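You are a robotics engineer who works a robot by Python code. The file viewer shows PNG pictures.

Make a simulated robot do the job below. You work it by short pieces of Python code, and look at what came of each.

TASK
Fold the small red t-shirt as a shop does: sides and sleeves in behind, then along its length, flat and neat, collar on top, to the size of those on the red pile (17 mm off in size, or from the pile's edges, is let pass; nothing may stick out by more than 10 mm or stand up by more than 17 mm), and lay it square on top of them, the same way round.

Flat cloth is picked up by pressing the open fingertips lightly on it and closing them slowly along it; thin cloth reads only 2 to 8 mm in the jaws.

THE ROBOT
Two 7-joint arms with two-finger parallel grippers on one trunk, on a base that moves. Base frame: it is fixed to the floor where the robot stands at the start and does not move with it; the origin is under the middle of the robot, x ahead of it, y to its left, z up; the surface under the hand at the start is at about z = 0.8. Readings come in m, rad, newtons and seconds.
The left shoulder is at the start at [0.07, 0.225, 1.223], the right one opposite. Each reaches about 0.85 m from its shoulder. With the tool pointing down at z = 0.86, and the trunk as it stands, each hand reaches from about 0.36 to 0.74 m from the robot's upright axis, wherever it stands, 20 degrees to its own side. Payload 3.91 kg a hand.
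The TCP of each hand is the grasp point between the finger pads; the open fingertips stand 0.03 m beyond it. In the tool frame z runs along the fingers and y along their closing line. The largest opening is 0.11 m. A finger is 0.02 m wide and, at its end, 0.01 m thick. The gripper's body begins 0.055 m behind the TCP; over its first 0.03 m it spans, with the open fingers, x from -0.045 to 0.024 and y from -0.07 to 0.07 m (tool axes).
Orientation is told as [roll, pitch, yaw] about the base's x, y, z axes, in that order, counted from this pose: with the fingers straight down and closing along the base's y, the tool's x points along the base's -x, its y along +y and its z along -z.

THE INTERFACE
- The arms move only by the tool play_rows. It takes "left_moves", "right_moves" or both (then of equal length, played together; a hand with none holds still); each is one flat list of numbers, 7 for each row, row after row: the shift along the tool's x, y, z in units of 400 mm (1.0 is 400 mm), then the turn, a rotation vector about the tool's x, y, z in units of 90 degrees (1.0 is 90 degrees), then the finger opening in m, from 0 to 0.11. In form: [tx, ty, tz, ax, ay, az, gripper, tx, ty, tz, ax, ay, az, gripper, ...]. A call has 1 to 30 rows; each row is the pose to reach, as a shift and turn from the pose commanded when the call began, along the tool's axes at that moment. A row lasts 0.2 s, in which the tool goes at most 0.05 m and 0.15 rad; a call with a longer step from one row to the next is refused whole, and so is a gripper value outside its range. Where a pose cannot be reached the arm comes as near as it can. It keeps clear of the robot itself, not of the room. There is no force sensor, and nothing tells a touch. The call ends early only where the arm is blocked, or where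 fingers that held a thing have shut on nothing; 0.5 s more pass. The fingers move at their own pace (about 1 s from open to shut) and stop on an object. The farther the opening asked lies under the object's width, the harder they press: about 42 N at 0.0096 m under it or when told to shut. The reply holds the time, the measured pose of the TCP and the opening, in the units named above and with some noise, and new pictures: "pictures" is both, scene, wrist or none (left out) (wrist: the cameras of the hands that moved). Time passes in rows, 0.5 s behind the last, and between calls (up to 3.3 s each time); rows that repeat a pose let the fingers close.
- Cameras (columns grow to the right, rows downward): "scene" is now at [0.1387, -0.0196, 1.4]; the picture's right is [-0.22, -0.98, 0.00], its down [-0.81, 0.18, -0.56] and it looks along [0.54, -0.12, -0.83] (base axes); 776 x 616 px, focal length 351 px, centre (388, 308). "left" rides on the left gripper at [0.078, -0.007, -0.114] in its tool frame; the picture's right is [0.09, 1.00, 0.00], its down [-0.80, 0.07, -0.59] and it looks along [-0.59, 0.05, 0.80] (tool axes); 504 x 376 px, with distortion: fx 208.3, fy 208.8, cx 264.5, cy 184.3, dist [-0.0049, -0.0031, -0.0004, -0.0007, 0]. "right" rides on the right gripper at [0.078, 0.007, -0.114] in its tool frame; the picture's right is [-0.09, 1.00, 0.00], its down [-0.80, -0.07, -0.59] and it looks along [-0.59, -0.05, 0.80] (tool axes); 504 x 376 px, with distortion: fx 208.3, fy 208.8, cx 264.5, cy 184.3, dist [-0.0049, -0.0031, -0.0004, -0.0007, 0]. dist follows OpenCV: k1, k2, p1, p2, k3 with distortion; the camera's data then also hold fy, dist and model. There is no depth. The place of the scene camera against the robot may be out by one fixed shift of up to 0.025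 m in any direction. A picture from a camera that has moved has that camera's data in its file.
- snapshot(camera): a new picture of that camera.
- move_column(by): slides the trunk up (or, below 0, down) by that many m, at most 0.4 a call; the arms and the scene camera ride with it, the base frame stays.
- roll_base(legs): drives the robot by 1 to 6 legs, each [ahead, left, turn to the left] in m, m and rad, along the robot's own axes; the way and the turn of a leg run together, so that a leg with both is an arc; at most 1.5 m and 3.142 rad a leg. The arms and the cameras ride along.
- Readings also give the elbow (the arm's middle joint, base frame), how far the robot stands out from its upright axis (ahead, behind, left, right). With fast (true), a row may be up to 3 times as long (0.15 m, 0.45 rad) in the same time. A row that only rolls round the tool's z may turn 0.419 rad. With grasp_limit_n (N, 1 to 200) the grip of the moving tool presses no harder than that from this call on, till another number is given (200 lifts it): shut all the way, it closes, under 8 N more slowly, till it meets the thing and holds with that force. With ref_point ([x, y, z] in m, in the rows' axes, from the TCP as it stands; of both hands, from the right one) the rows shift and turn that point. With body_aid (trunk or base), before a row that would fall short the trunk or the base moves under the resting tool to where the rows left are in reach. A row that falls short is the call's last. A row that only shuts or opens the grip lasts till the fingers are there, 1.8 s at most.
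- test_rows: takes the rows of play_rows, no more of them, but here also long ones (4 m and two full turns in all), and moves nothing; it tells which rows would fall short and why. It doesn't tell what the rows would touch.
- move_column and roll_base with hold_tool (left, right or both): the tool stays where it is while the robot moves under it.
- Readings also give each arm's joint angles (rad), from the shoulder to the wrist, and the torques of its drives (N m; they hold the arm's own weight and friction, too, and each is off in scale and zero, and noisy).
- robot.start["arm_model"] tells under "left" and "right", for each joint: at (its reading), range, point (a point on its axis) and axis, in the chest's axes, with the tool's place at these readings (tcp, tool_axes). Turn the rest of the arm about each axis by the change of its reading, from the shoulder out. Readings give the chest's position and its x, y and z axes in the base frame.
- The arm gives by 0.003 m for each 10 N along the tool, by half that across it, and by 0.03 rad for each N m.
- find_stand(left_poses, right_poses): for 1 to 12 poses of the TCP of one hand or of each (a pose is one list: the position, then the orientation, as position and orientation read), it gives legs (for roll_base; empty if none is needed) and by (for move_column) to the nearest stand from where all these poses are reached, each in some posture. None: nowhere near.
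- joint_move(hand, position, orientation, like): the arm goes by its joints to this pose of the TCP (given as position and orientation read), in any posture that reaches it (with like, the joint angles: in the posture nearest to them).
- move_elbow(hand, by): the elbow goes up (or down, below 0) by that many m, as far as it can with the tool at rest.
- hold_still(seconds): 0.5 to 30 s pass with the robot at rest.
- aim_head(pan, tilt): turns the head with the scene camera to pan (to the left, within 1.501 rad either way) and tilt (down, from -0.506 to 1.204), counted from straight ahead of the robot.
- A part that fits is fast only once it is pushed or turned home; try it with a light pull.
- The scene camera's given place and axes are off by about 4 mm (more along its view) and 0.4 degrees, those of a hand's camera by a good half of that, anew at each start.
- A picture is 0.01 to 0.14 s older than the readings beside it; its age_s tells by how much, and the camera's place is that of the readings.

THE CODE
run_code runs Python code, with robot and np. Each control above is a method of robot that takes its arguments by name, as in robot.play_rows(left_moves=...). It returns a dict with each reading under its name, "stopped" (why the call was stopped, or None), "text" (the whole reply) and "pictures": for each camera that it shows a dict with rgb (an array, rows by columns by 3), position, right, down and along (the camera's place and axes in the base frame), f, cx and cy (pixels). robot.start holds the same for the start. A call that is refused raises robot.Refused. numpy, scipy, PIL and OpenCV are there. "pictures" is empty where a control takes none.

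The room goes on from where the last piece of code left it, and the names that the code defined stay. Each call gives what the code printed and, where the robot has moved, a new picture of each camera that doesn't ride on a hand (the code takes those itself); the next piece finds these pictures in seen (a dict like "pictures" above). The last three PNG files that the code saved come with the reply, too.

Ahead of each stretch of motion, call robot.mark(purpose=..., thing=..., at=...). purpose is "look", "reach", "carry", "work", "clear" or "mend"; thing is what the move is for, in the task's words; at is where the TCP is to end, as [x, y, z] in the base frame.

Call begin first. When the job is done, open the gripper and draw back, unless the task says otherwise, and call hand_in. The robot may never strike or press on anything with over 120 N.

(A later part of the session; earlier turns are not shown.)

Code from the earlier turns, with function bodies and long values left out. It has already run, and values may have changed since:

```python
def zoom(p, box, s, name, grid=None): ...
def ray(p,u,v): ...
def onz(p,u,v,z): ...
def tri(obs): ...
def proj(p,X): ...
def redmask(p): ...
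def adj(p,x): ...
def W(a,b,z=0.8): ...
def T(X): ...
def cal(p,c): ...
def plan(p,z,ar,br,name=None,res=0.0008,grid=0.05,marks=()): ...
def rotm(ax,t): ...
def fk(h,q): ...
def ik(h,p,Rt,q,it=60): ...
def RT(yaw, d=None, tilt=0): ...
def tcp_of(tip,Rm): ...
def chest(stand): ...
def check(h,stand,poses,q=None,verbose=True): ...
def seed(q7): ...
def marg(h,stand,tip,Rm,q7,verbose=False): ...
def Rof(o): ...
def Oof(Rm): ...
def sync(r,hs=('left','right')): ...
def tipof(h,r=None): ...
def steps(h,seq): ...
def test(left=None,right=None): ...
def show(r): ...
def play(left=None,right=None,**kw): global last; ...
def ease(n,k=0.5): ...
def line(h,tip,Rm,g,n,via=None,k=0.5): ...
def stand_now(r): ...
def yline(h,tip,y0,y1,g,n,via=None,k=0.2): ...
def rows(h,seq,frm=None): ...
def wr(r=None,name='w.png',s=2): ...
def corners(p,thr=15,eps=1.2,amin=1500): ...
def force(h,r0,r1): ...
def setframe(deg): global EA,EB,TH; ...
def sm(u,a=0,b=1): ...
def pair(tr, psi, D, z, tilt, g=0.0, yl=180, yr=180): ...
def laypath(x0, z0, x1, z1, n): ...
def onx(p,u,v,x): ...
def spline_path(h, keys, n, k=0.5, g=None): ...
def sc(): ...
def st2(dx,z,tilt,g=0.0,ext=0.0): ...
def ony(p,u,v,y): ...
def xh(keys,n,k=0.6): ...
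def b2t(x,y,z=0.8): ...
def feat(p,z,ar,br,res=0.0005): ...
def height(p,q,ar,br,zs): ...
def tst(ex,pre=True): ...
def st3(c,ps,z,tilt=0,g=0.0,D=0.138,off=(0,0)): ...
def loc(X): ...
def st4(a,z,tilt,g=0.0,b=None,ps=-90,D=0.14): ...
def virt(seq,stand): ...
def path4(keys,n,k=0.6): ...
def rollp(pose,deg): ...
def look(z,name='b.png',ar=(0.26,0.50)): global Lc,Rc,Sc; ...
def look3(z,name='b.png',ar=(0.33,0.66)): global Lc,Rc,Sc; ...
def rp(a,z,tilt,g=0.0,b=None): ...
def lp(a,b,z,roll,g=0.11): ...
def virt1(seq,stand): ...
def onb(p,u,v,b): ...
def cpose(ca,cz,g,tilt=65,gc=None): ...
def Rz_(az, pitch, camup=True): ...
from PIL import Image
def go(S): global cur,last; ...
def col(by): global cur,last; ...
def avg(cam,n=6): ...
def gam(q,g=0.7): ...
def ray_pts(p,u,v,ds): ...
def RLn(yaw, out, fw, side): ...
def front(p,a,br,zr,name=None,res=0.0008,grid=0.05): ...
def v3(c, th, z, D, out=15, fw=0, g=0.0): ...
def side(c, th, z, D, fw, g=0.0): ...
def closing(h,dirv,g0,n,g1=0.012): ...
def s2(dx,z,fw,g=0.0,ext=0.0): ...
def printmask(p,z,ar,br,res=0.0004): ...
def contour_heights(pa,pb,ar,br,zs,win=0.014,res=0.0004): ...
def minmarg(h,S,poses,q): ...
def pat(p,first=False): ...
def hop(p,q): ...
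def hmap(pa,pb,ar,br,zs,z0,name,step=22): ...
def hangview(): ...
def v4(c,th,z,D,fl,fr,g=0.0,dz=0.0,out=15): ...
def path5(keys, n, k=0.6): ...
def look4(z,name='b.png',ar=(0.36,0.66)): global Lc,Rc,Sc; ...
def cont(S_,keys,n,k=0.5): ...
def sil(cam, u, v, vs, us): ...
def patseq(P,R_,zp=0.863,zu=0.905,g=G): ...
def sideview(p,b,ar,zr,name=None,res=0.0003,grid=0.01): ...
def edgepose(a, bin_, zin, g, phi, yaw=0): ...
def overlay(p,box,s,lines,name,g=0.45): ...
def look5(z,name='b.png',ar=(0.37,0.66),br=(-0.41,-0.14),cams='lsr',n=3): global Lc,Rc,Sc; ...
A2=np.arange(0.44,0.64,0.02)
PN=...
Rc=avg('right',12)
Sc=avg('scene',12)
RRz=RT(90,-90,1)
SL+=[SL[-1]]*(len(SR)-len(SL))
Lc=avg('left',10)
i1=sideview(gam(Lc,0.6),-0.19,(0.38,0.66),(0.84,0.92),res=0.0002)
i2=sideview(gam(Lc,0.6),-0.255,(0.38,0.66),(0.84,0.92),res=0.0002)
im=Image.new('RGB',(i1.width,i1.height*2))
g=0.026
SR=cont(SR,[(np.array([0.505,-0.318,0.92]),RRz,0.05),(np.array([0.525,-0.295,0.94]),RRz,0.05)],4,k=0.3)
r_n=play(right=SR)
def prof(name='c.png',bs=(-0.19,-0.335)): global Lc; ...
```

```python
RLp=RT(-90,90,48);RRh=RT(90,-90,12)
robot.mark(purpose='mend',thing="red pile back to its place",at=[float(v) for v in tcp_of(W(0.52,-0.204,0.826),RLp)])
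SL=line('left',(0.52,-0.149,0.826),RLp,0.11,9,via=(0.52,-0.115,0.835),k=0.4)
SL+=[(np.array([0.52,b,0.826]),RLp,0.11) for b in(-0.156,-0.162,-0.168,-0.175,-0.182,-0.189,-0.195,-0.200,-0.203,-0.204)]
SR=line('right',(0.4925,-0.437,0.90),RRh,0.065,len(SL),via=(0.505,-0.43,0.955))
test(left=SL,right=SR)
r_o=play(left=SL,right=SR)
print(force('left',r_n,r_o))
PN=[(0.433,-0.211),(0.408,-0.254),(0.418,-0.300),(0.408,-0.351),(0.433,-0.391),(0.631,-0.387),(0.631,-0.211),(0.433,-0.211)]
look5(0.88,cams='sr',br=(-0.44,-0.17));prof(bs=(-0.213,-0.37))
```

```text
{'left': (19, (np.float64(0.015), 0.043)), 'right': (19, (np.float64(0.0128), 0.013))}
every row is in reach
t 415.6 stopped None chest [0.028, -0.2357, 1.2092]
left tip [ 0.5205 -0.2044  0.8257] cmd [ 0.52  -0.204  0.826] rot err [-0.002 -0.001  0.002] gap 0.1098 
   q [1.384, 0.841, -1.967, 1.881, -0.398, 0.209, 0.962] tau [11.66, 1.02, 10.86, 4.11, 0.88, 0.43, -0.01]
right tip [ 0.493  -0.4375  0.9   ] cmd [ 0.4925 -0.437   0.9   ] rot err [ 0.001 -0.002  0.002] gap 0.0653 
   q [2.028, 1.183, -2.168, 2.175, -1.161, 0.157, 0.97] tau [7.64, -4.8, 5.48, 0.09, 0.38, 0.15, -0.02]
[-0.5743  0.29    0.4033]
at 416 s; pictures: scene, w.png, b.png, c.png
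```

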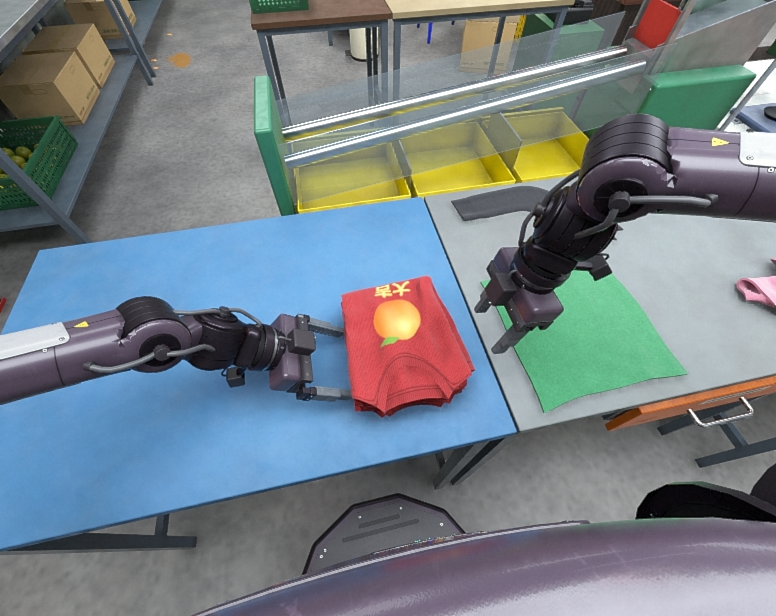

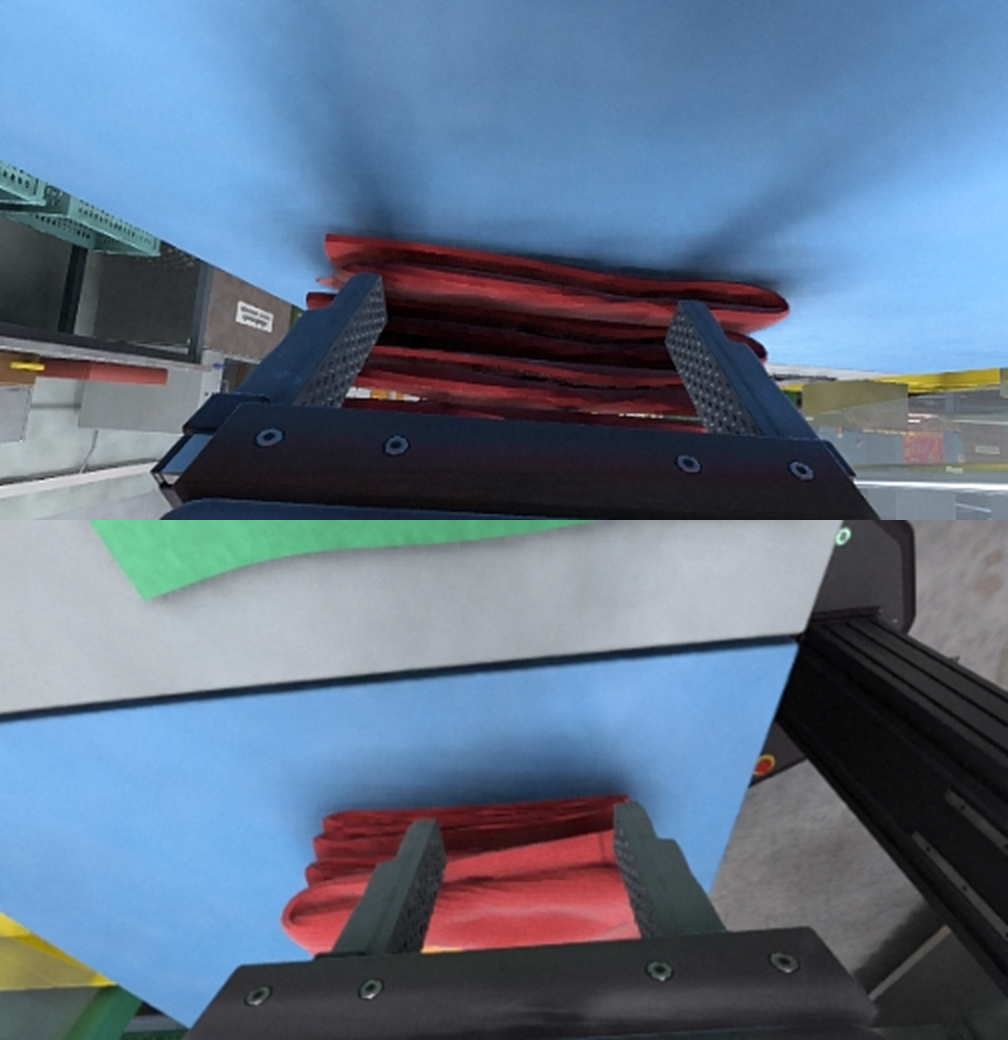

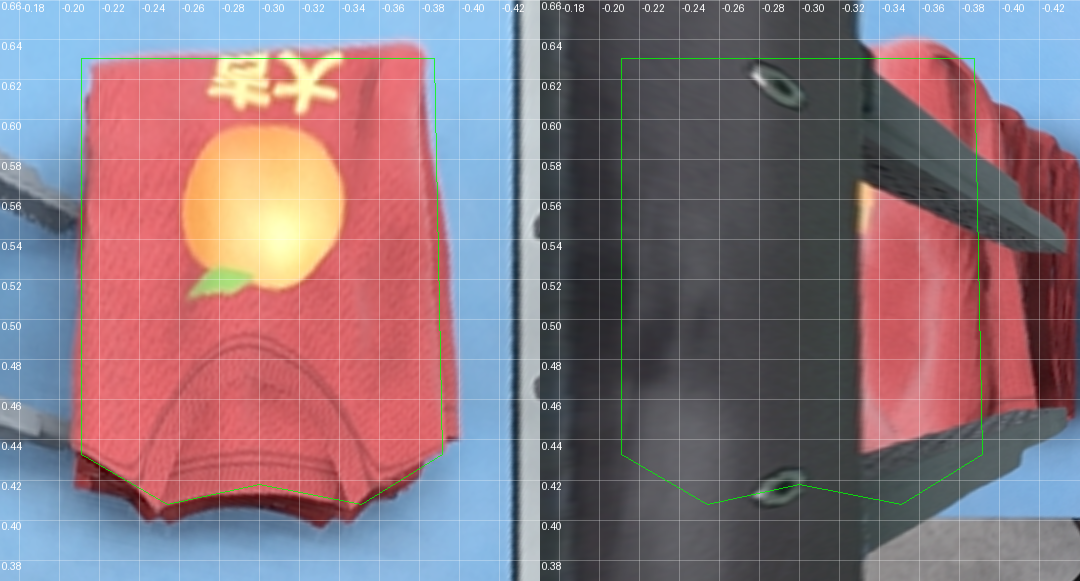

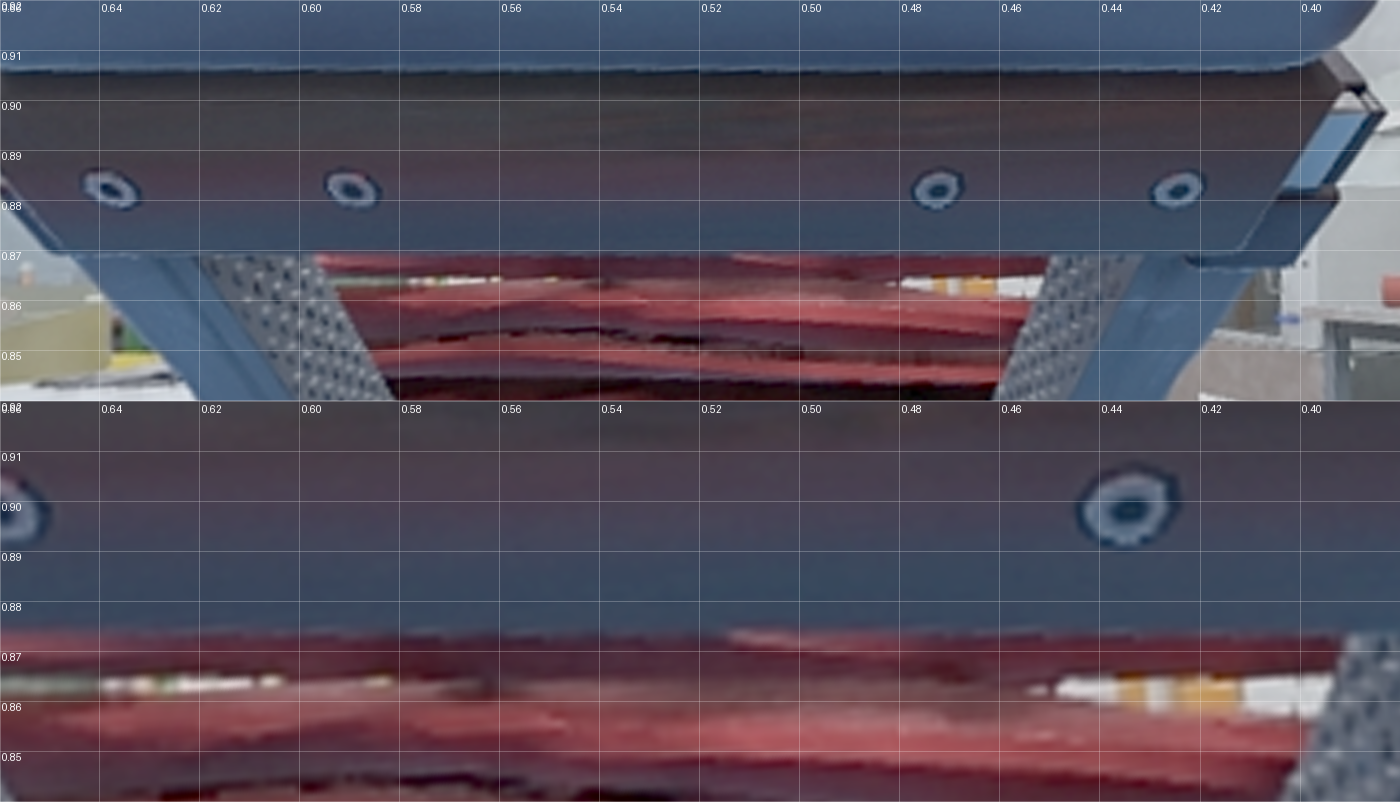

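```python
print([T(onz(Rc,u,v,0.866)).round(4) for u,v in((303,155.5),(270,161),(230,169))])
robot.mark(purpose='mend',thing="tuck in the small red t-shirt's hem",at=[float(v) for v in tcp_of(W(0.4925,-0.388,0.868),RRh)])
lead=[(-0.4255,0.893),(-0.4235,0.881),(-0.4205,0.869),(-0.416,0.8615),(-0.410,0.860),(-0.404,0.8615),(-0.3985,0.8645),(-0.3935,0.8675),(-0.3885,0.869),(-0.384,0.8697),(-0.3805,0.8703),(-0.378,0.8712)]
SR=[(np.array([0.4925,b-0.0098,z-0.0021]),RRh,0.065) for b,z in lead]
test(right=SR)
r_p=play(right=SR)
print(force('right',r_o,r_p),force('left',r_o,r_p))
look5(0.88,cams='sr',br=(-0.44,-0.17))
overlay(Rc,(65,120,365,225),5,[('b%.3f z%.3f'%(b,z),[(a,b,z) for a in A2],c) for b,z,c in((-0.387,0.852,'yellow'),(-0.378,0.870,'lime'))],'c.png',g=0.55)
```

```text
[array([ 0.4561, -0.4052,  0.866 ]), array([ 0.4894, -0.4012,  0.866 ]), array([ 0.5321, -0.3943,  0.866 ])]
{'right': (12, (np.float64(0.0124), 0.0))}
every row is in reach
t 418.3 stopped None chest [0.0282, -0.2356, 1.2073]
left tip [ 0.5205 -0.2043  0.8257] cmd [ 0.52  -0.204  0.826] rot err [-0.002 -0.001  0.002] gap 0.1098 
   q [1.388, 0.843, -1.965, 1.887, -0.4, 0.209, 0.965] tau [12.02, 1.08, 10.82, 4.26, 0.87, 0.4, 0.01]
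right tip [ 0.4928 -0.3882  0.8691] cmd [ 0.4925 -0.3878  0.8691] rot err [-0.001 -0.002  0.002] gap 0.0653 
   q [1.866, 1.028, -2.1, 2.162, -1.07, 0.066, 1.103] tau [8.51, -2.53, 5.43, 0.75, 0.46, 0.1, -0.03]
[ 0.0121  0.2631 -1.9957] [-0.0027 -0.2581 -0.21  ]
at 418 s; pictures: scene, w.png, b.png, c.png
```

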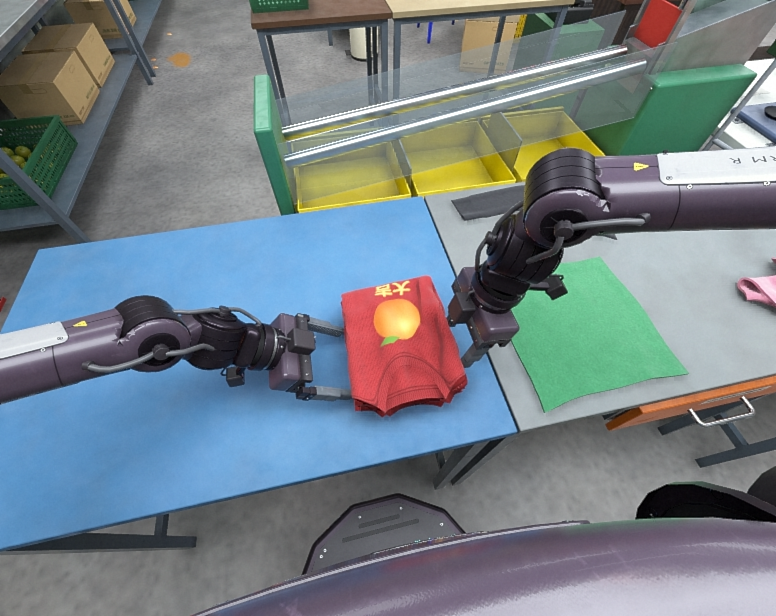

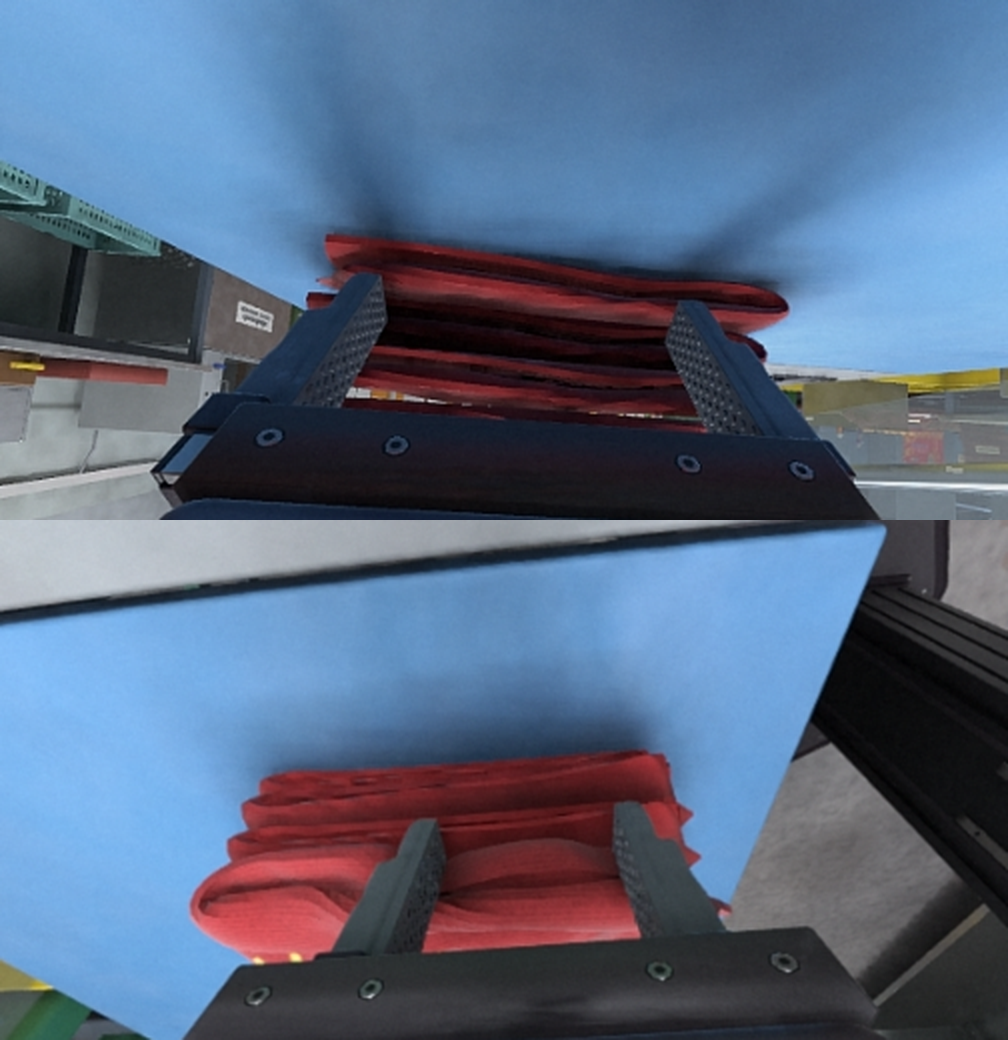

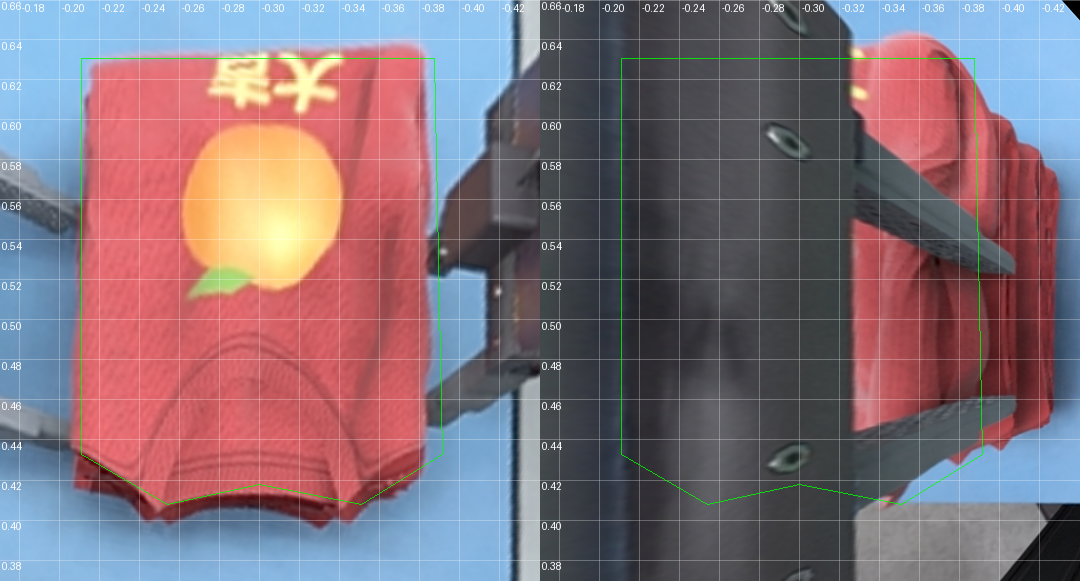

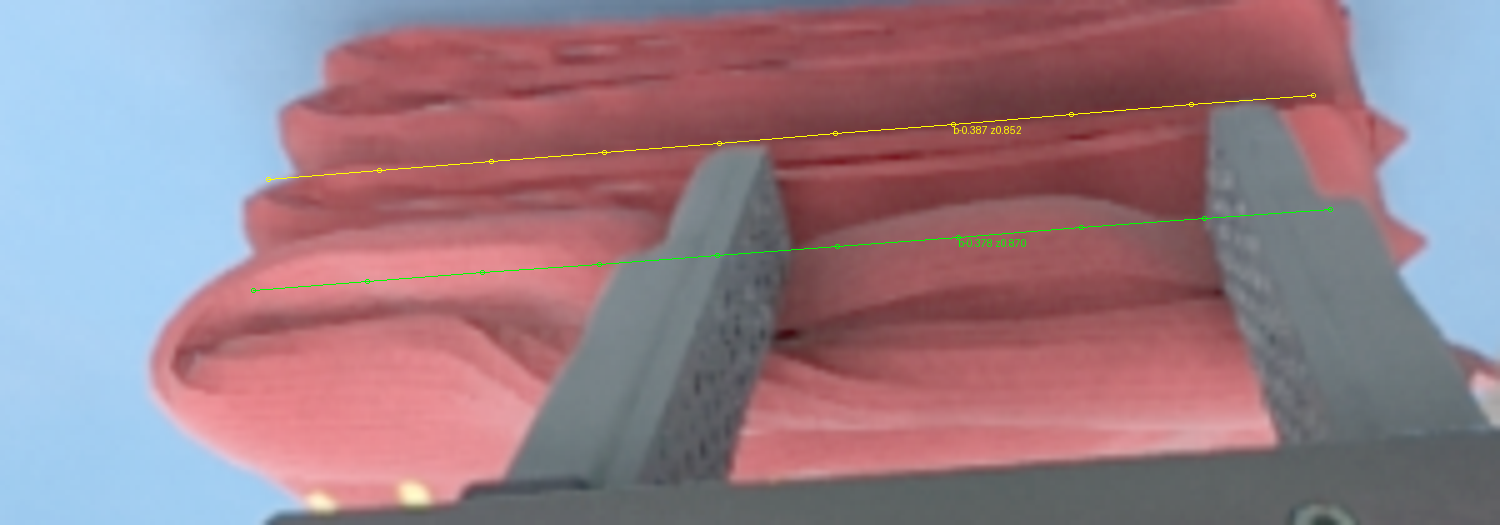

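```python
robot.mark(purpose='clear',thing="small red t-shirt on the red pile",at=[float(v) for v in tcp_of(W(0.515,-0.425,0.955),RT(90,-90,6))])
SR=[(np.array([0.4925,b,z]),RRh,0.065) for b,z in[(-0.390,0.8695),(-0.396,0.870),(-0.405,0.872)]]
SR=cont(SR,[(np.array([0.498,-0.425,0.895]),RT(90,-90,10),0.11),(np.array([0.515,-0.425,0.955]),RT(90,-90,6),0.11)],8,k=0.35)
SL=line('left',(0.52,-0.125,0.915),RT(-90,90,66),0.11,len(SR),via=(0.52,-0.145,0.83))
test(left=SL,right=SR)
r_q=play(left=SL,right=SR)
look5(0.88,cams='sr',br=(-0.44,-0.17));prof(bs=(-0.228,-0.37))
```

```text
{'left': (11, (np.float64(0.0142), 0.037)), 'right': (11, (np.float64(0.0133), 0.015))}
every row is in reach
t 421.1 stopped None chest [0.0282, -0.2351, 1.2084]
left tip [ 0.5207 -0.1252  0.9146] cmd [ 0.52  -0.125  0.915] rot err [ 0.001 -0.003 -0.001] gap 0.1098 
   q [1.391, 1.208, -1.895, 1.951, -0.325, 0.628, 0.866] tau [9.66, 1.29, 10.8, 3.77, 1.01, 0.66, 0.02]
right tip [ 0.5154 -0.4246  0.9549] cmd [ 0.515 -0.425  0.955] rot err [0.001 0.003 0.002] gap 0.1097 
   q [2.107, 1.014, -2.059, 2.124, -1.312, 0.271, 1.091] tau [8.68, -4.08, 5.49, -0.71, 0.25, -0.04, -0.03]
at 421 s; pictures: scene, w.png, b.png, c.png
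```

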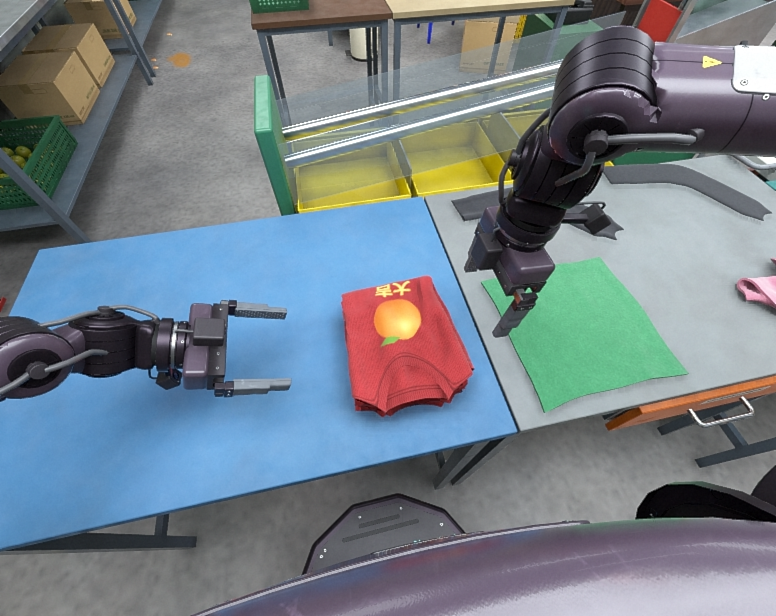

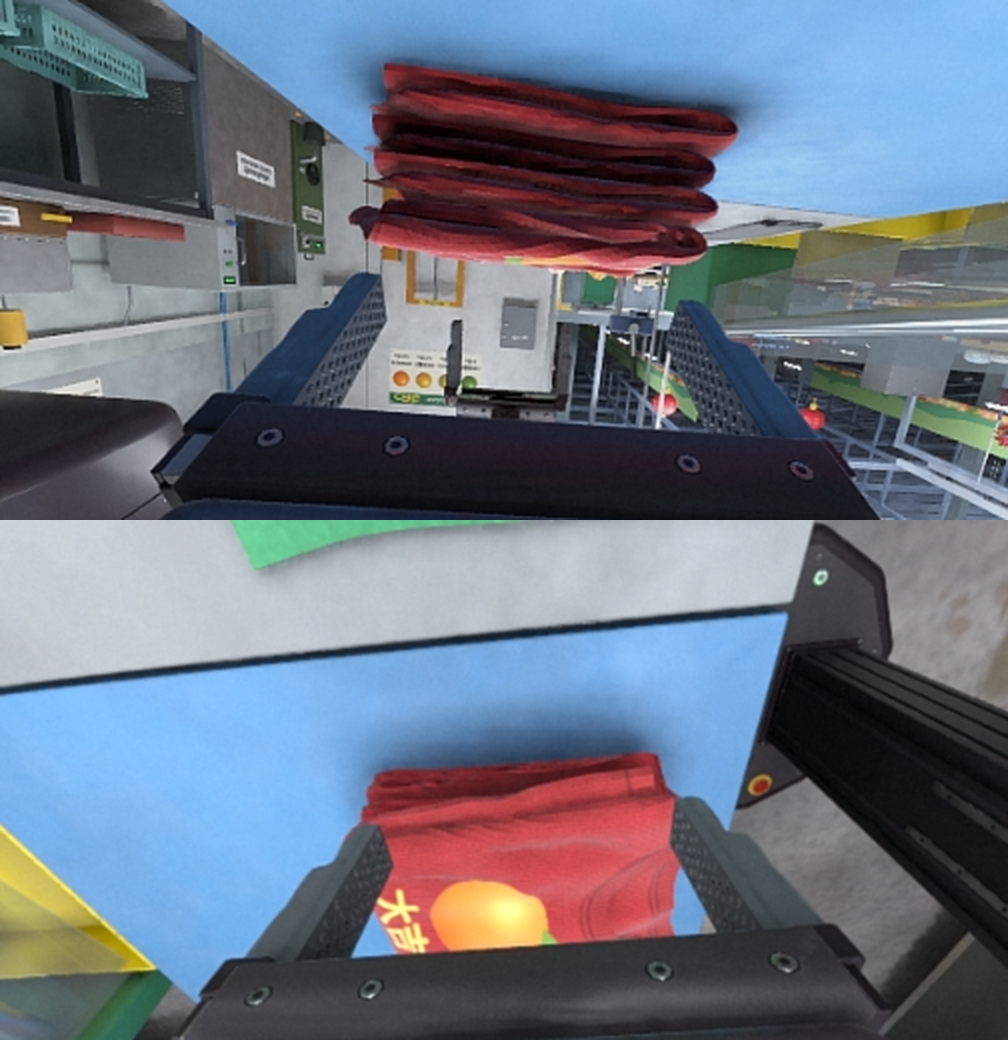

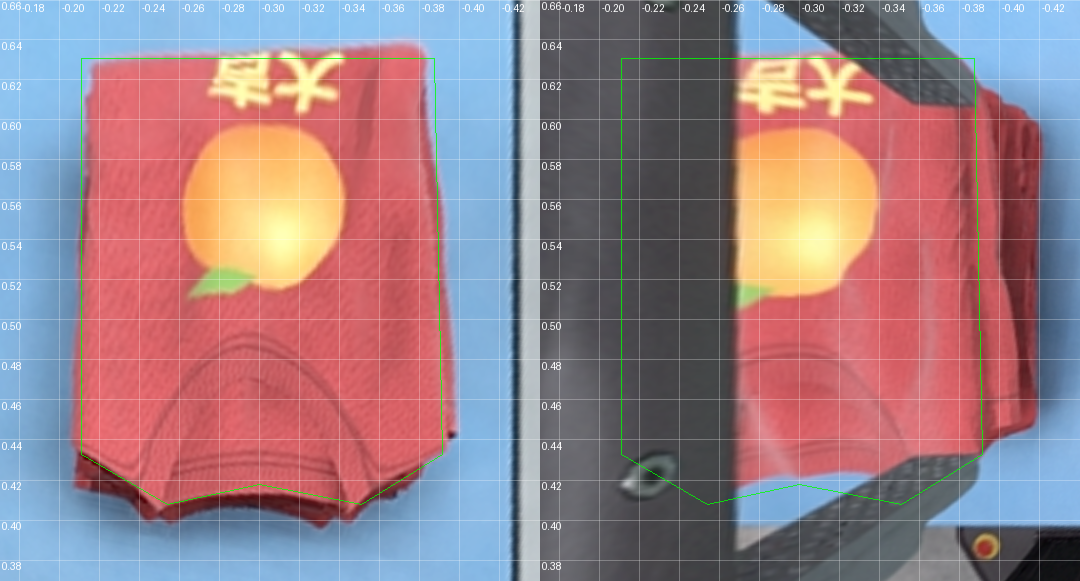

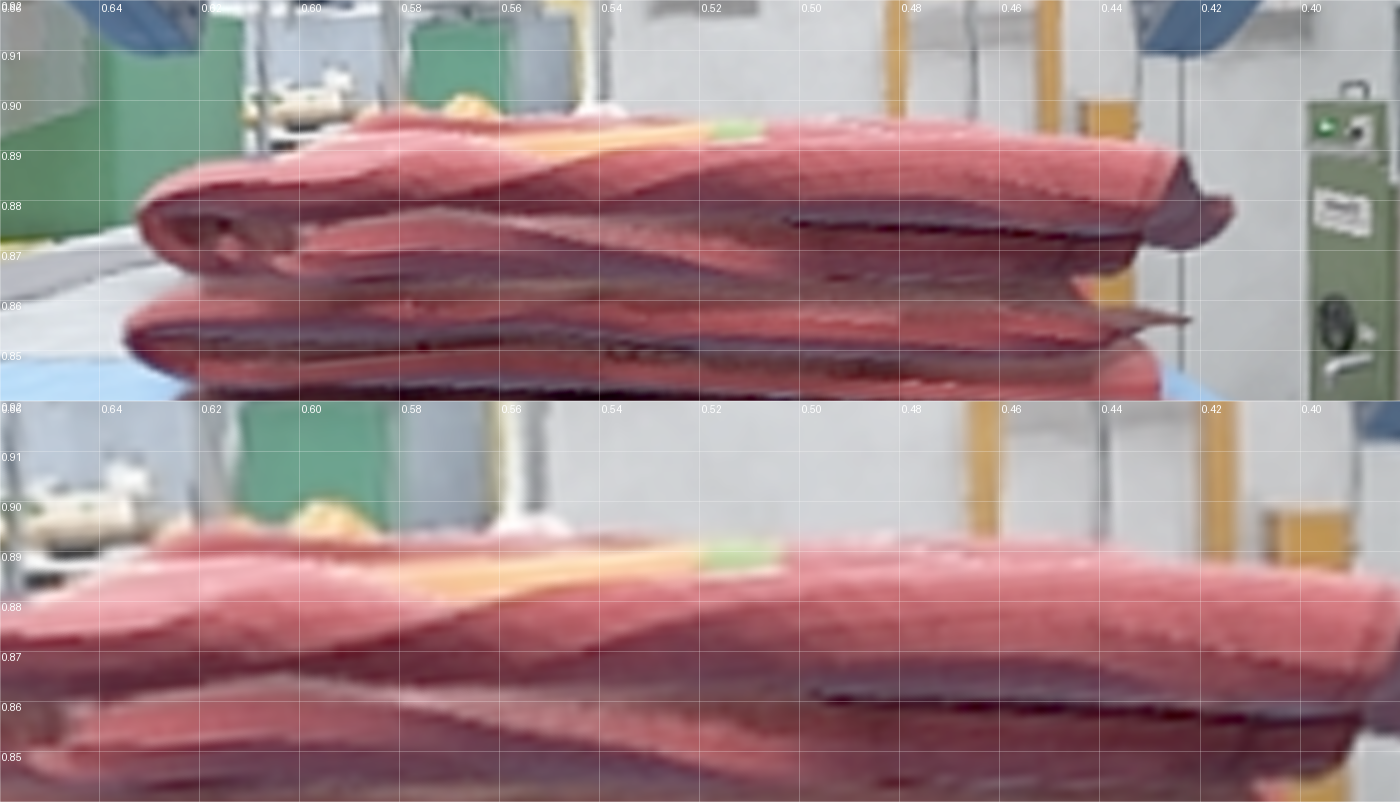

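```python
Rc=avg('right',10);Sc=avg('scene',10)
x,e=tri([(Rc,313.5,124.5),(Sc,*proj(Sc,W(0.456,-0.3965,0.88))[0])]);print('hem stitch',T(x),e)
RRu=RT(90,90,1)
robot.mark(purpose='mend',thing="tuck in the small red t-shirt's hem",at=[float(v) for v in tcp_of(W(0.477,-0.385,0.866),RRu)])
SR=line('right',(0.477,-0.422,0.8622),RRu,0.04,9,via=(0.48,-0.436,0.875),k=0.4)
lead=[(-0.407,0.862),(-0.402,0.8625),(-0.397,0.8642),(-0.392,0.866),(-0.387,0.8668),(-0.382,0.8666),(-0.378,0.8663),(-0.375,0.8662)]
SR+=[(np.array([0.477,b-0.01,z]),RRu,0.04) for b,z in lead]
test(right=SR)
r_r=play(right=SR)
print(force('right',r_q,r_r))
look5(0.88,cams='sr',br=(-0.44,-0.17))
overlay(Rc,(65,120,365,225),5,[('b%.3f z%.3f'%(b,z),[(a,b,z) for a in A2],c) for b,z,c in((-0.387,0.852,'yellow'),(-0.375,0.866,'lime'))],'c.png',g=0.55)
```

```text
hem stitch [ 0.46   -0.4016  0.8674] [0.0014, 0.0014]
{'right': (17, (np.float64(0.0166), 0.017))}
every row is in reach
t 424.7 stopped None chest [0.0284, -0.2347, 1.2082]
left tip [ 0.5205 -0.125   0.9142] cmd [ 0.52  -0.125  0.915] rot err [ 0.001 -0.003 -0.001] gap 0.1098 
   q [1.389, 1.208, -1.895, 1.951, -0.325, 0.628, 0.866] tau [9.96, 1.69, 10.67, 4.02, 0.97, 0.61, 0.02]
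right tip [ 0.477  -0.3847  0.8662] cmd [ 0.477  -0.385   0.8662] rot err [-0.001  0.     0.002] gap 0.0399 
   q [1.881, 0.792, -2.103, 2.185, -1.213, -0.002, 1.344] tau [9.08, -1.23, 4.96, 0.86, 0.26, 0.02, -0.01]
[ 0.9431 -0.0872 -0.8553]
at 425 s; pictures: scene, w.png, b.png, c.png
```

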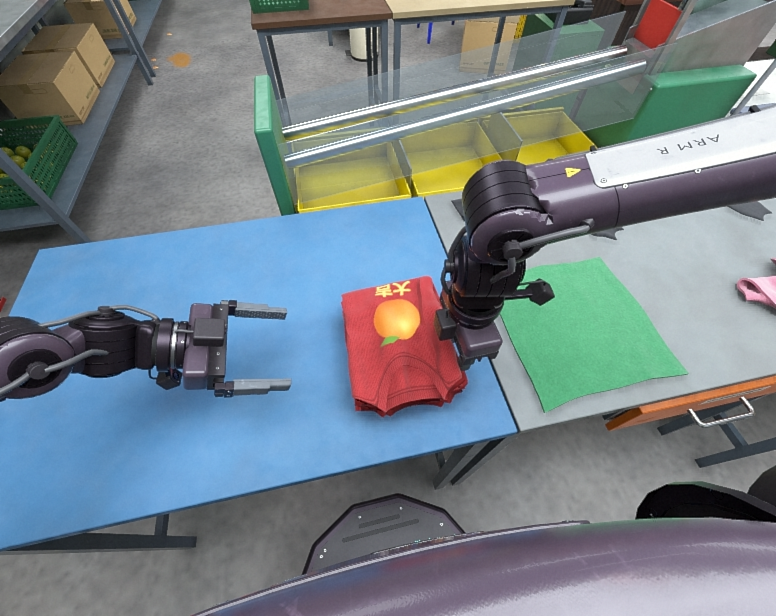

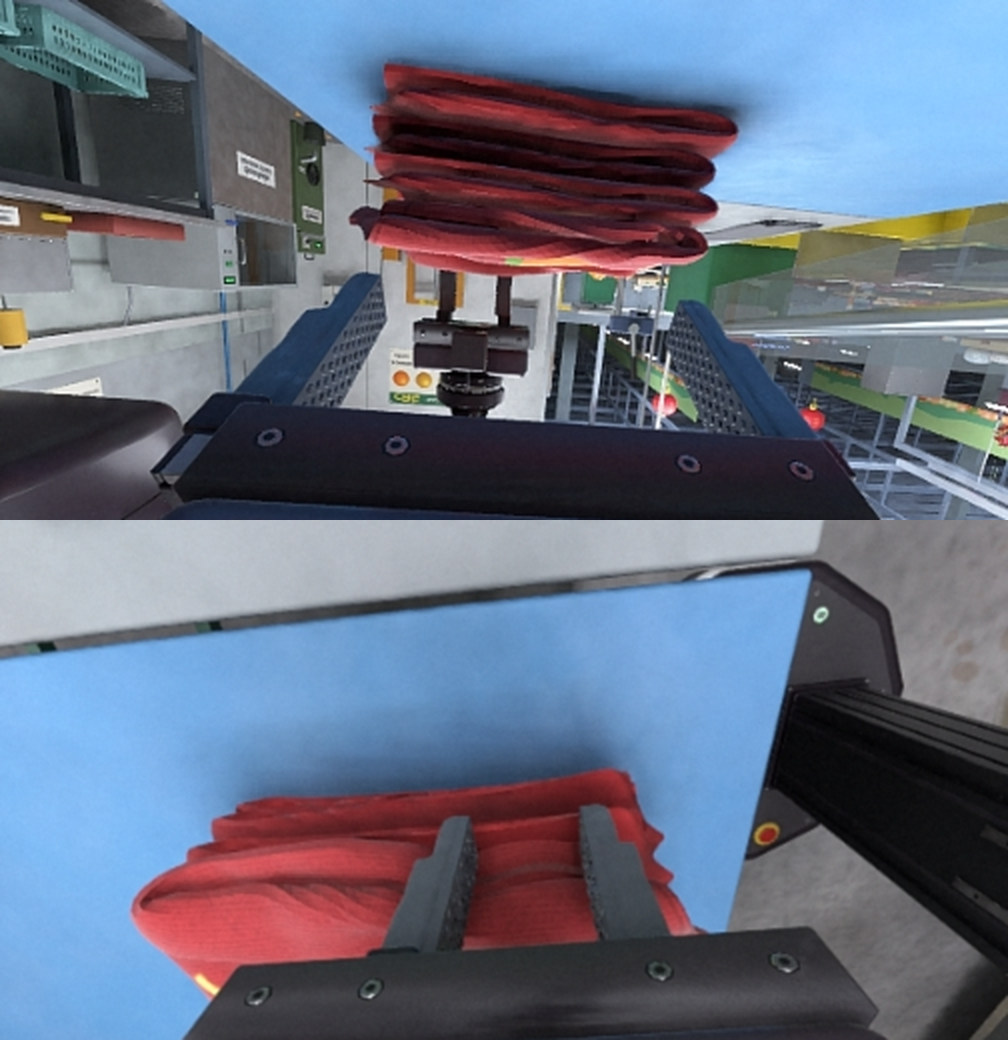

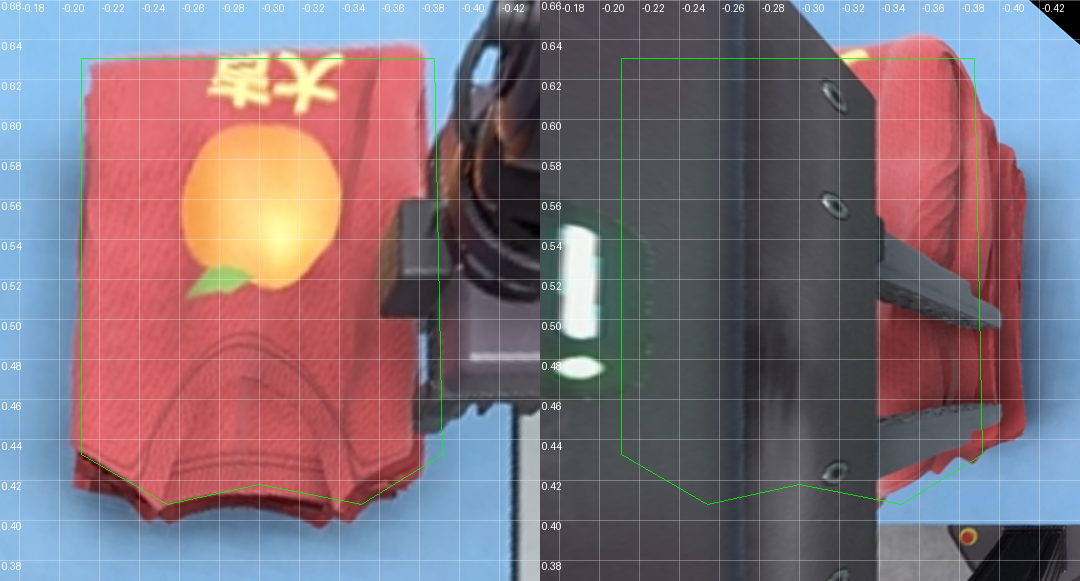

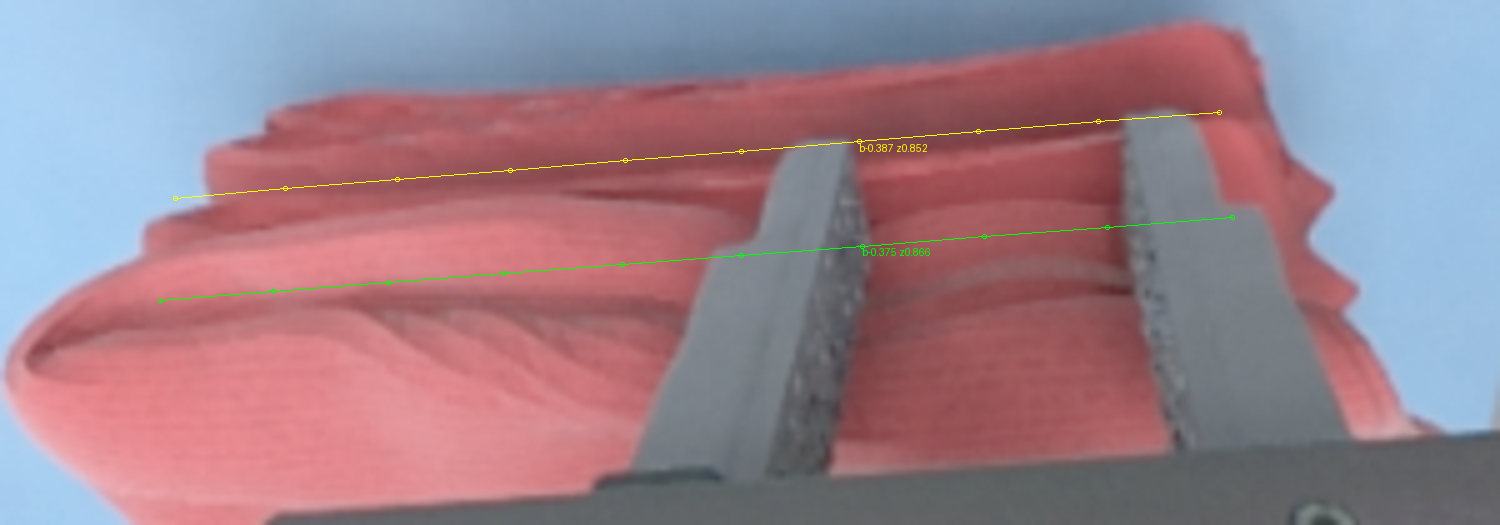

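```python
robot.mark(purpose='clear',thing="small red t-shirt on the red pile",at=[float(v) for v in tcp_of(W(0.515,-0.425,0.955),RT(90,-90,6))])
SR=[(np.array([0.477,b,z]),RRu,0.04) for b,z in[(-0.3865,0.8663),(-0.3895,0.8665),(-0.394,0.8668),(-0.400,0.8675),(-0.409,0.870)]]
SR=cont(SR,[(np.array([0.487,-0.427,0.895]),RT(90,-90,2),0.08),(np.array([0.515,-0.425,0.955]),RT(90,-90,6),0.08)],8,k=0.35)
r_s=play(right=SR)
look5(0.88,cams='sr',br=(-0.44,-0.17));prof(bs=(-0.28,-0.368))
```

```text
t 428.4 stopped None chest [0.0282, -0.235, 1.209]
left tip [ 0.5206 -0.1253  0.9143] cmd [ 0.52  -0.125  0.915] rot err [ 0.001 -0.003 -0.001] gap 0.1098 
   q [1.389, 1.206, -1.897, 1.95, -0.325, 0.628, 0.866] tau [9.91, 1.91, 10.9, 3.91, 0.94, 0.59, 0.0]
right tip [ 0.5151 -0.4252  0.9548] cmd [ 0.515 -0.425  0.955] rot err [-0.001  0.002  0.002] gap 0.0801 
   q [2.103, 1.018, -2.056, 2.126, -1.314, 0.264, 1.091] tau [8.66, -3.49, 5.26, -0.43, 0.24, -0.06, -0.05]
at 428 s; pictures: scene, w.png, b.png, c.png
```

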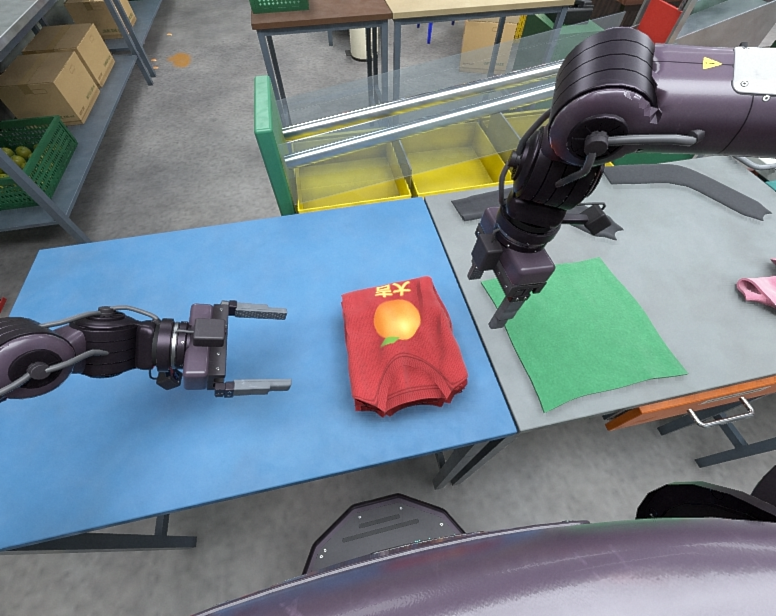

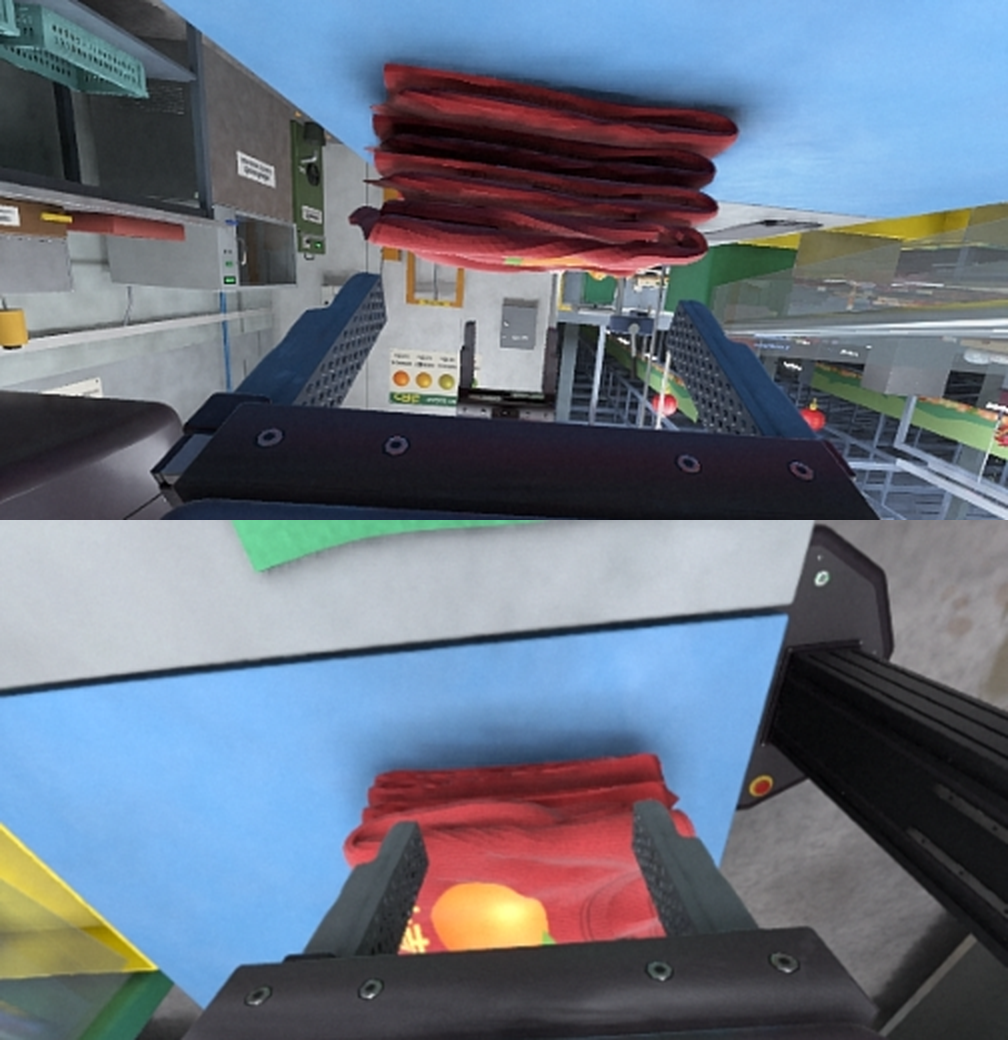

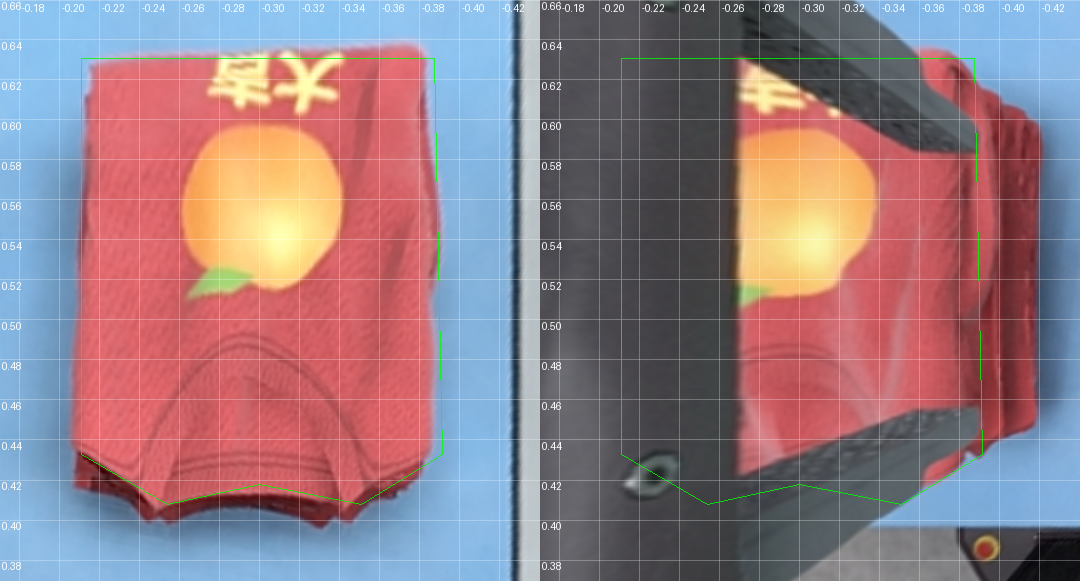

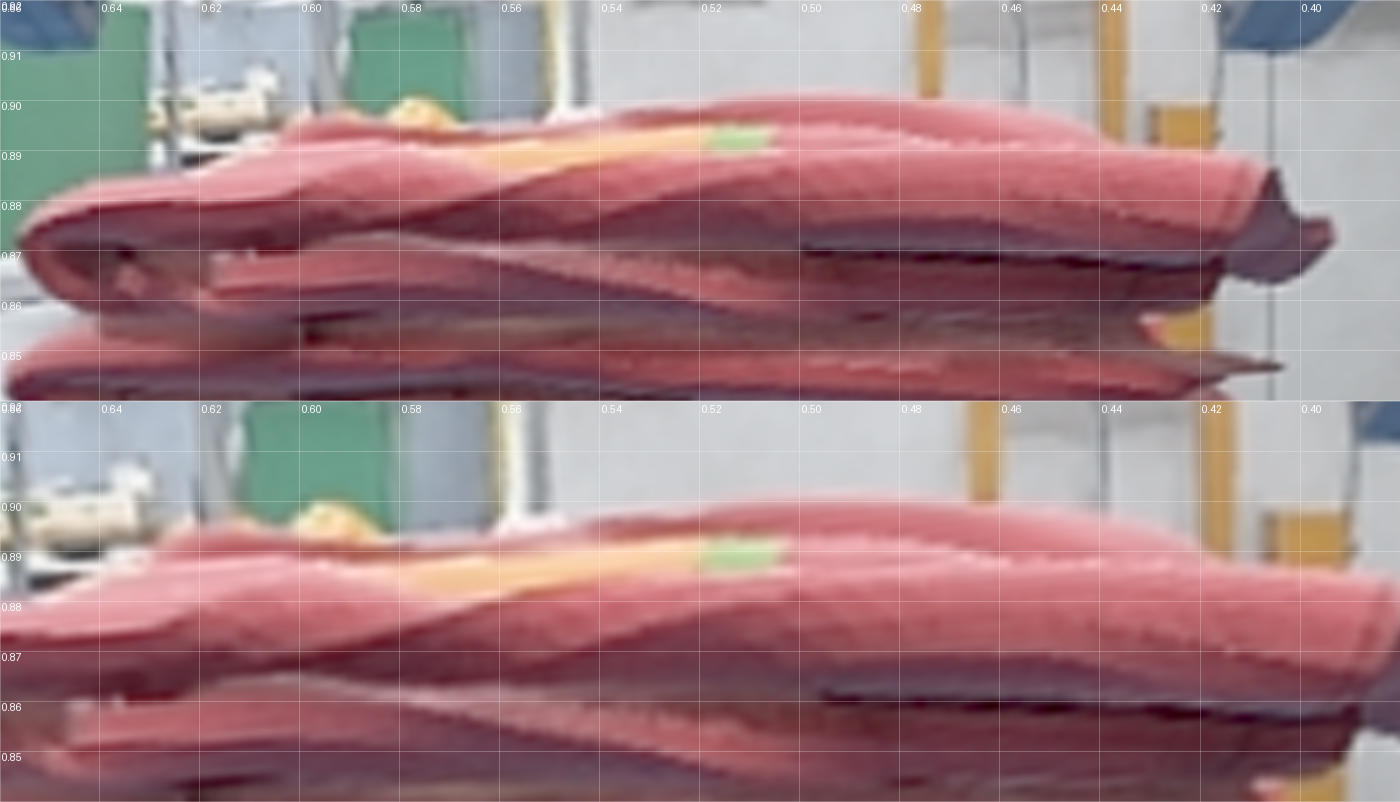

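```python
Rc_s=avg('right',8);Sc_s=avg('scene',8)
robot.mark(purpose='work',thing="pat the small red t-shirt's right edge flat",at=[float(v) for v in tcp_of(W(0.49,-0.368,0.884),RRz)])
SR=line('right',(0.49,-0.366,0.906),RRz,0.03,6,via=(0.495,-0.37,0.945),k=0.3)
SR+=[(np.array([0.49,b,z]),RRz,0.03) for b,z in[(-0.366,0.898),(-0.3665,0.892),(-0.3675,0.887),(-0.368,0.884)]]
r_t=play(right=SR)
look5(0.88,cams='sr',br=(-0.44,-0.17))
overlay(Rc,(65,100,365,225),5,[('b%.3f z%.3f'%(b,z),[(a,b,z) for a in A2],c) for b,z,c in((-0.387,0.866,'yellow'),(-0.375,0.866,'lime'))],'c.png',g=0.55)
```

```text
t 430.7 stopped None chest [0.0283, -0.2347, 1.2083]
left tip [ 0.5205 -0.125   0.9143] cmd [ 0.52  -0.125  0.915] rot err [ 0.001 -0.003 -0.001] gap 0.1098 
   q [1.389, 1.208, -1.897, 1.951, -0.325, 0.628, 0.866] tau [9.64, 1.56, 11.07, 3.89, 0.97, 0.58, 0.02]
right tip [ 0.49   -0.3679  0.8837] cmd [ 0.49  -0.368  0.884] rot err [ 0.006 -0.    -0.002] gap 0.0299 
   q [1.92, 0.771, -2.082, 2.157, -1.194, 0.068, 1.347] tau [9.6, -1.97, 4.91, 0.05, 0.07, -0.07, 0.01]
at 431 s; pictures: scene, w.png, b.png, c.png
```

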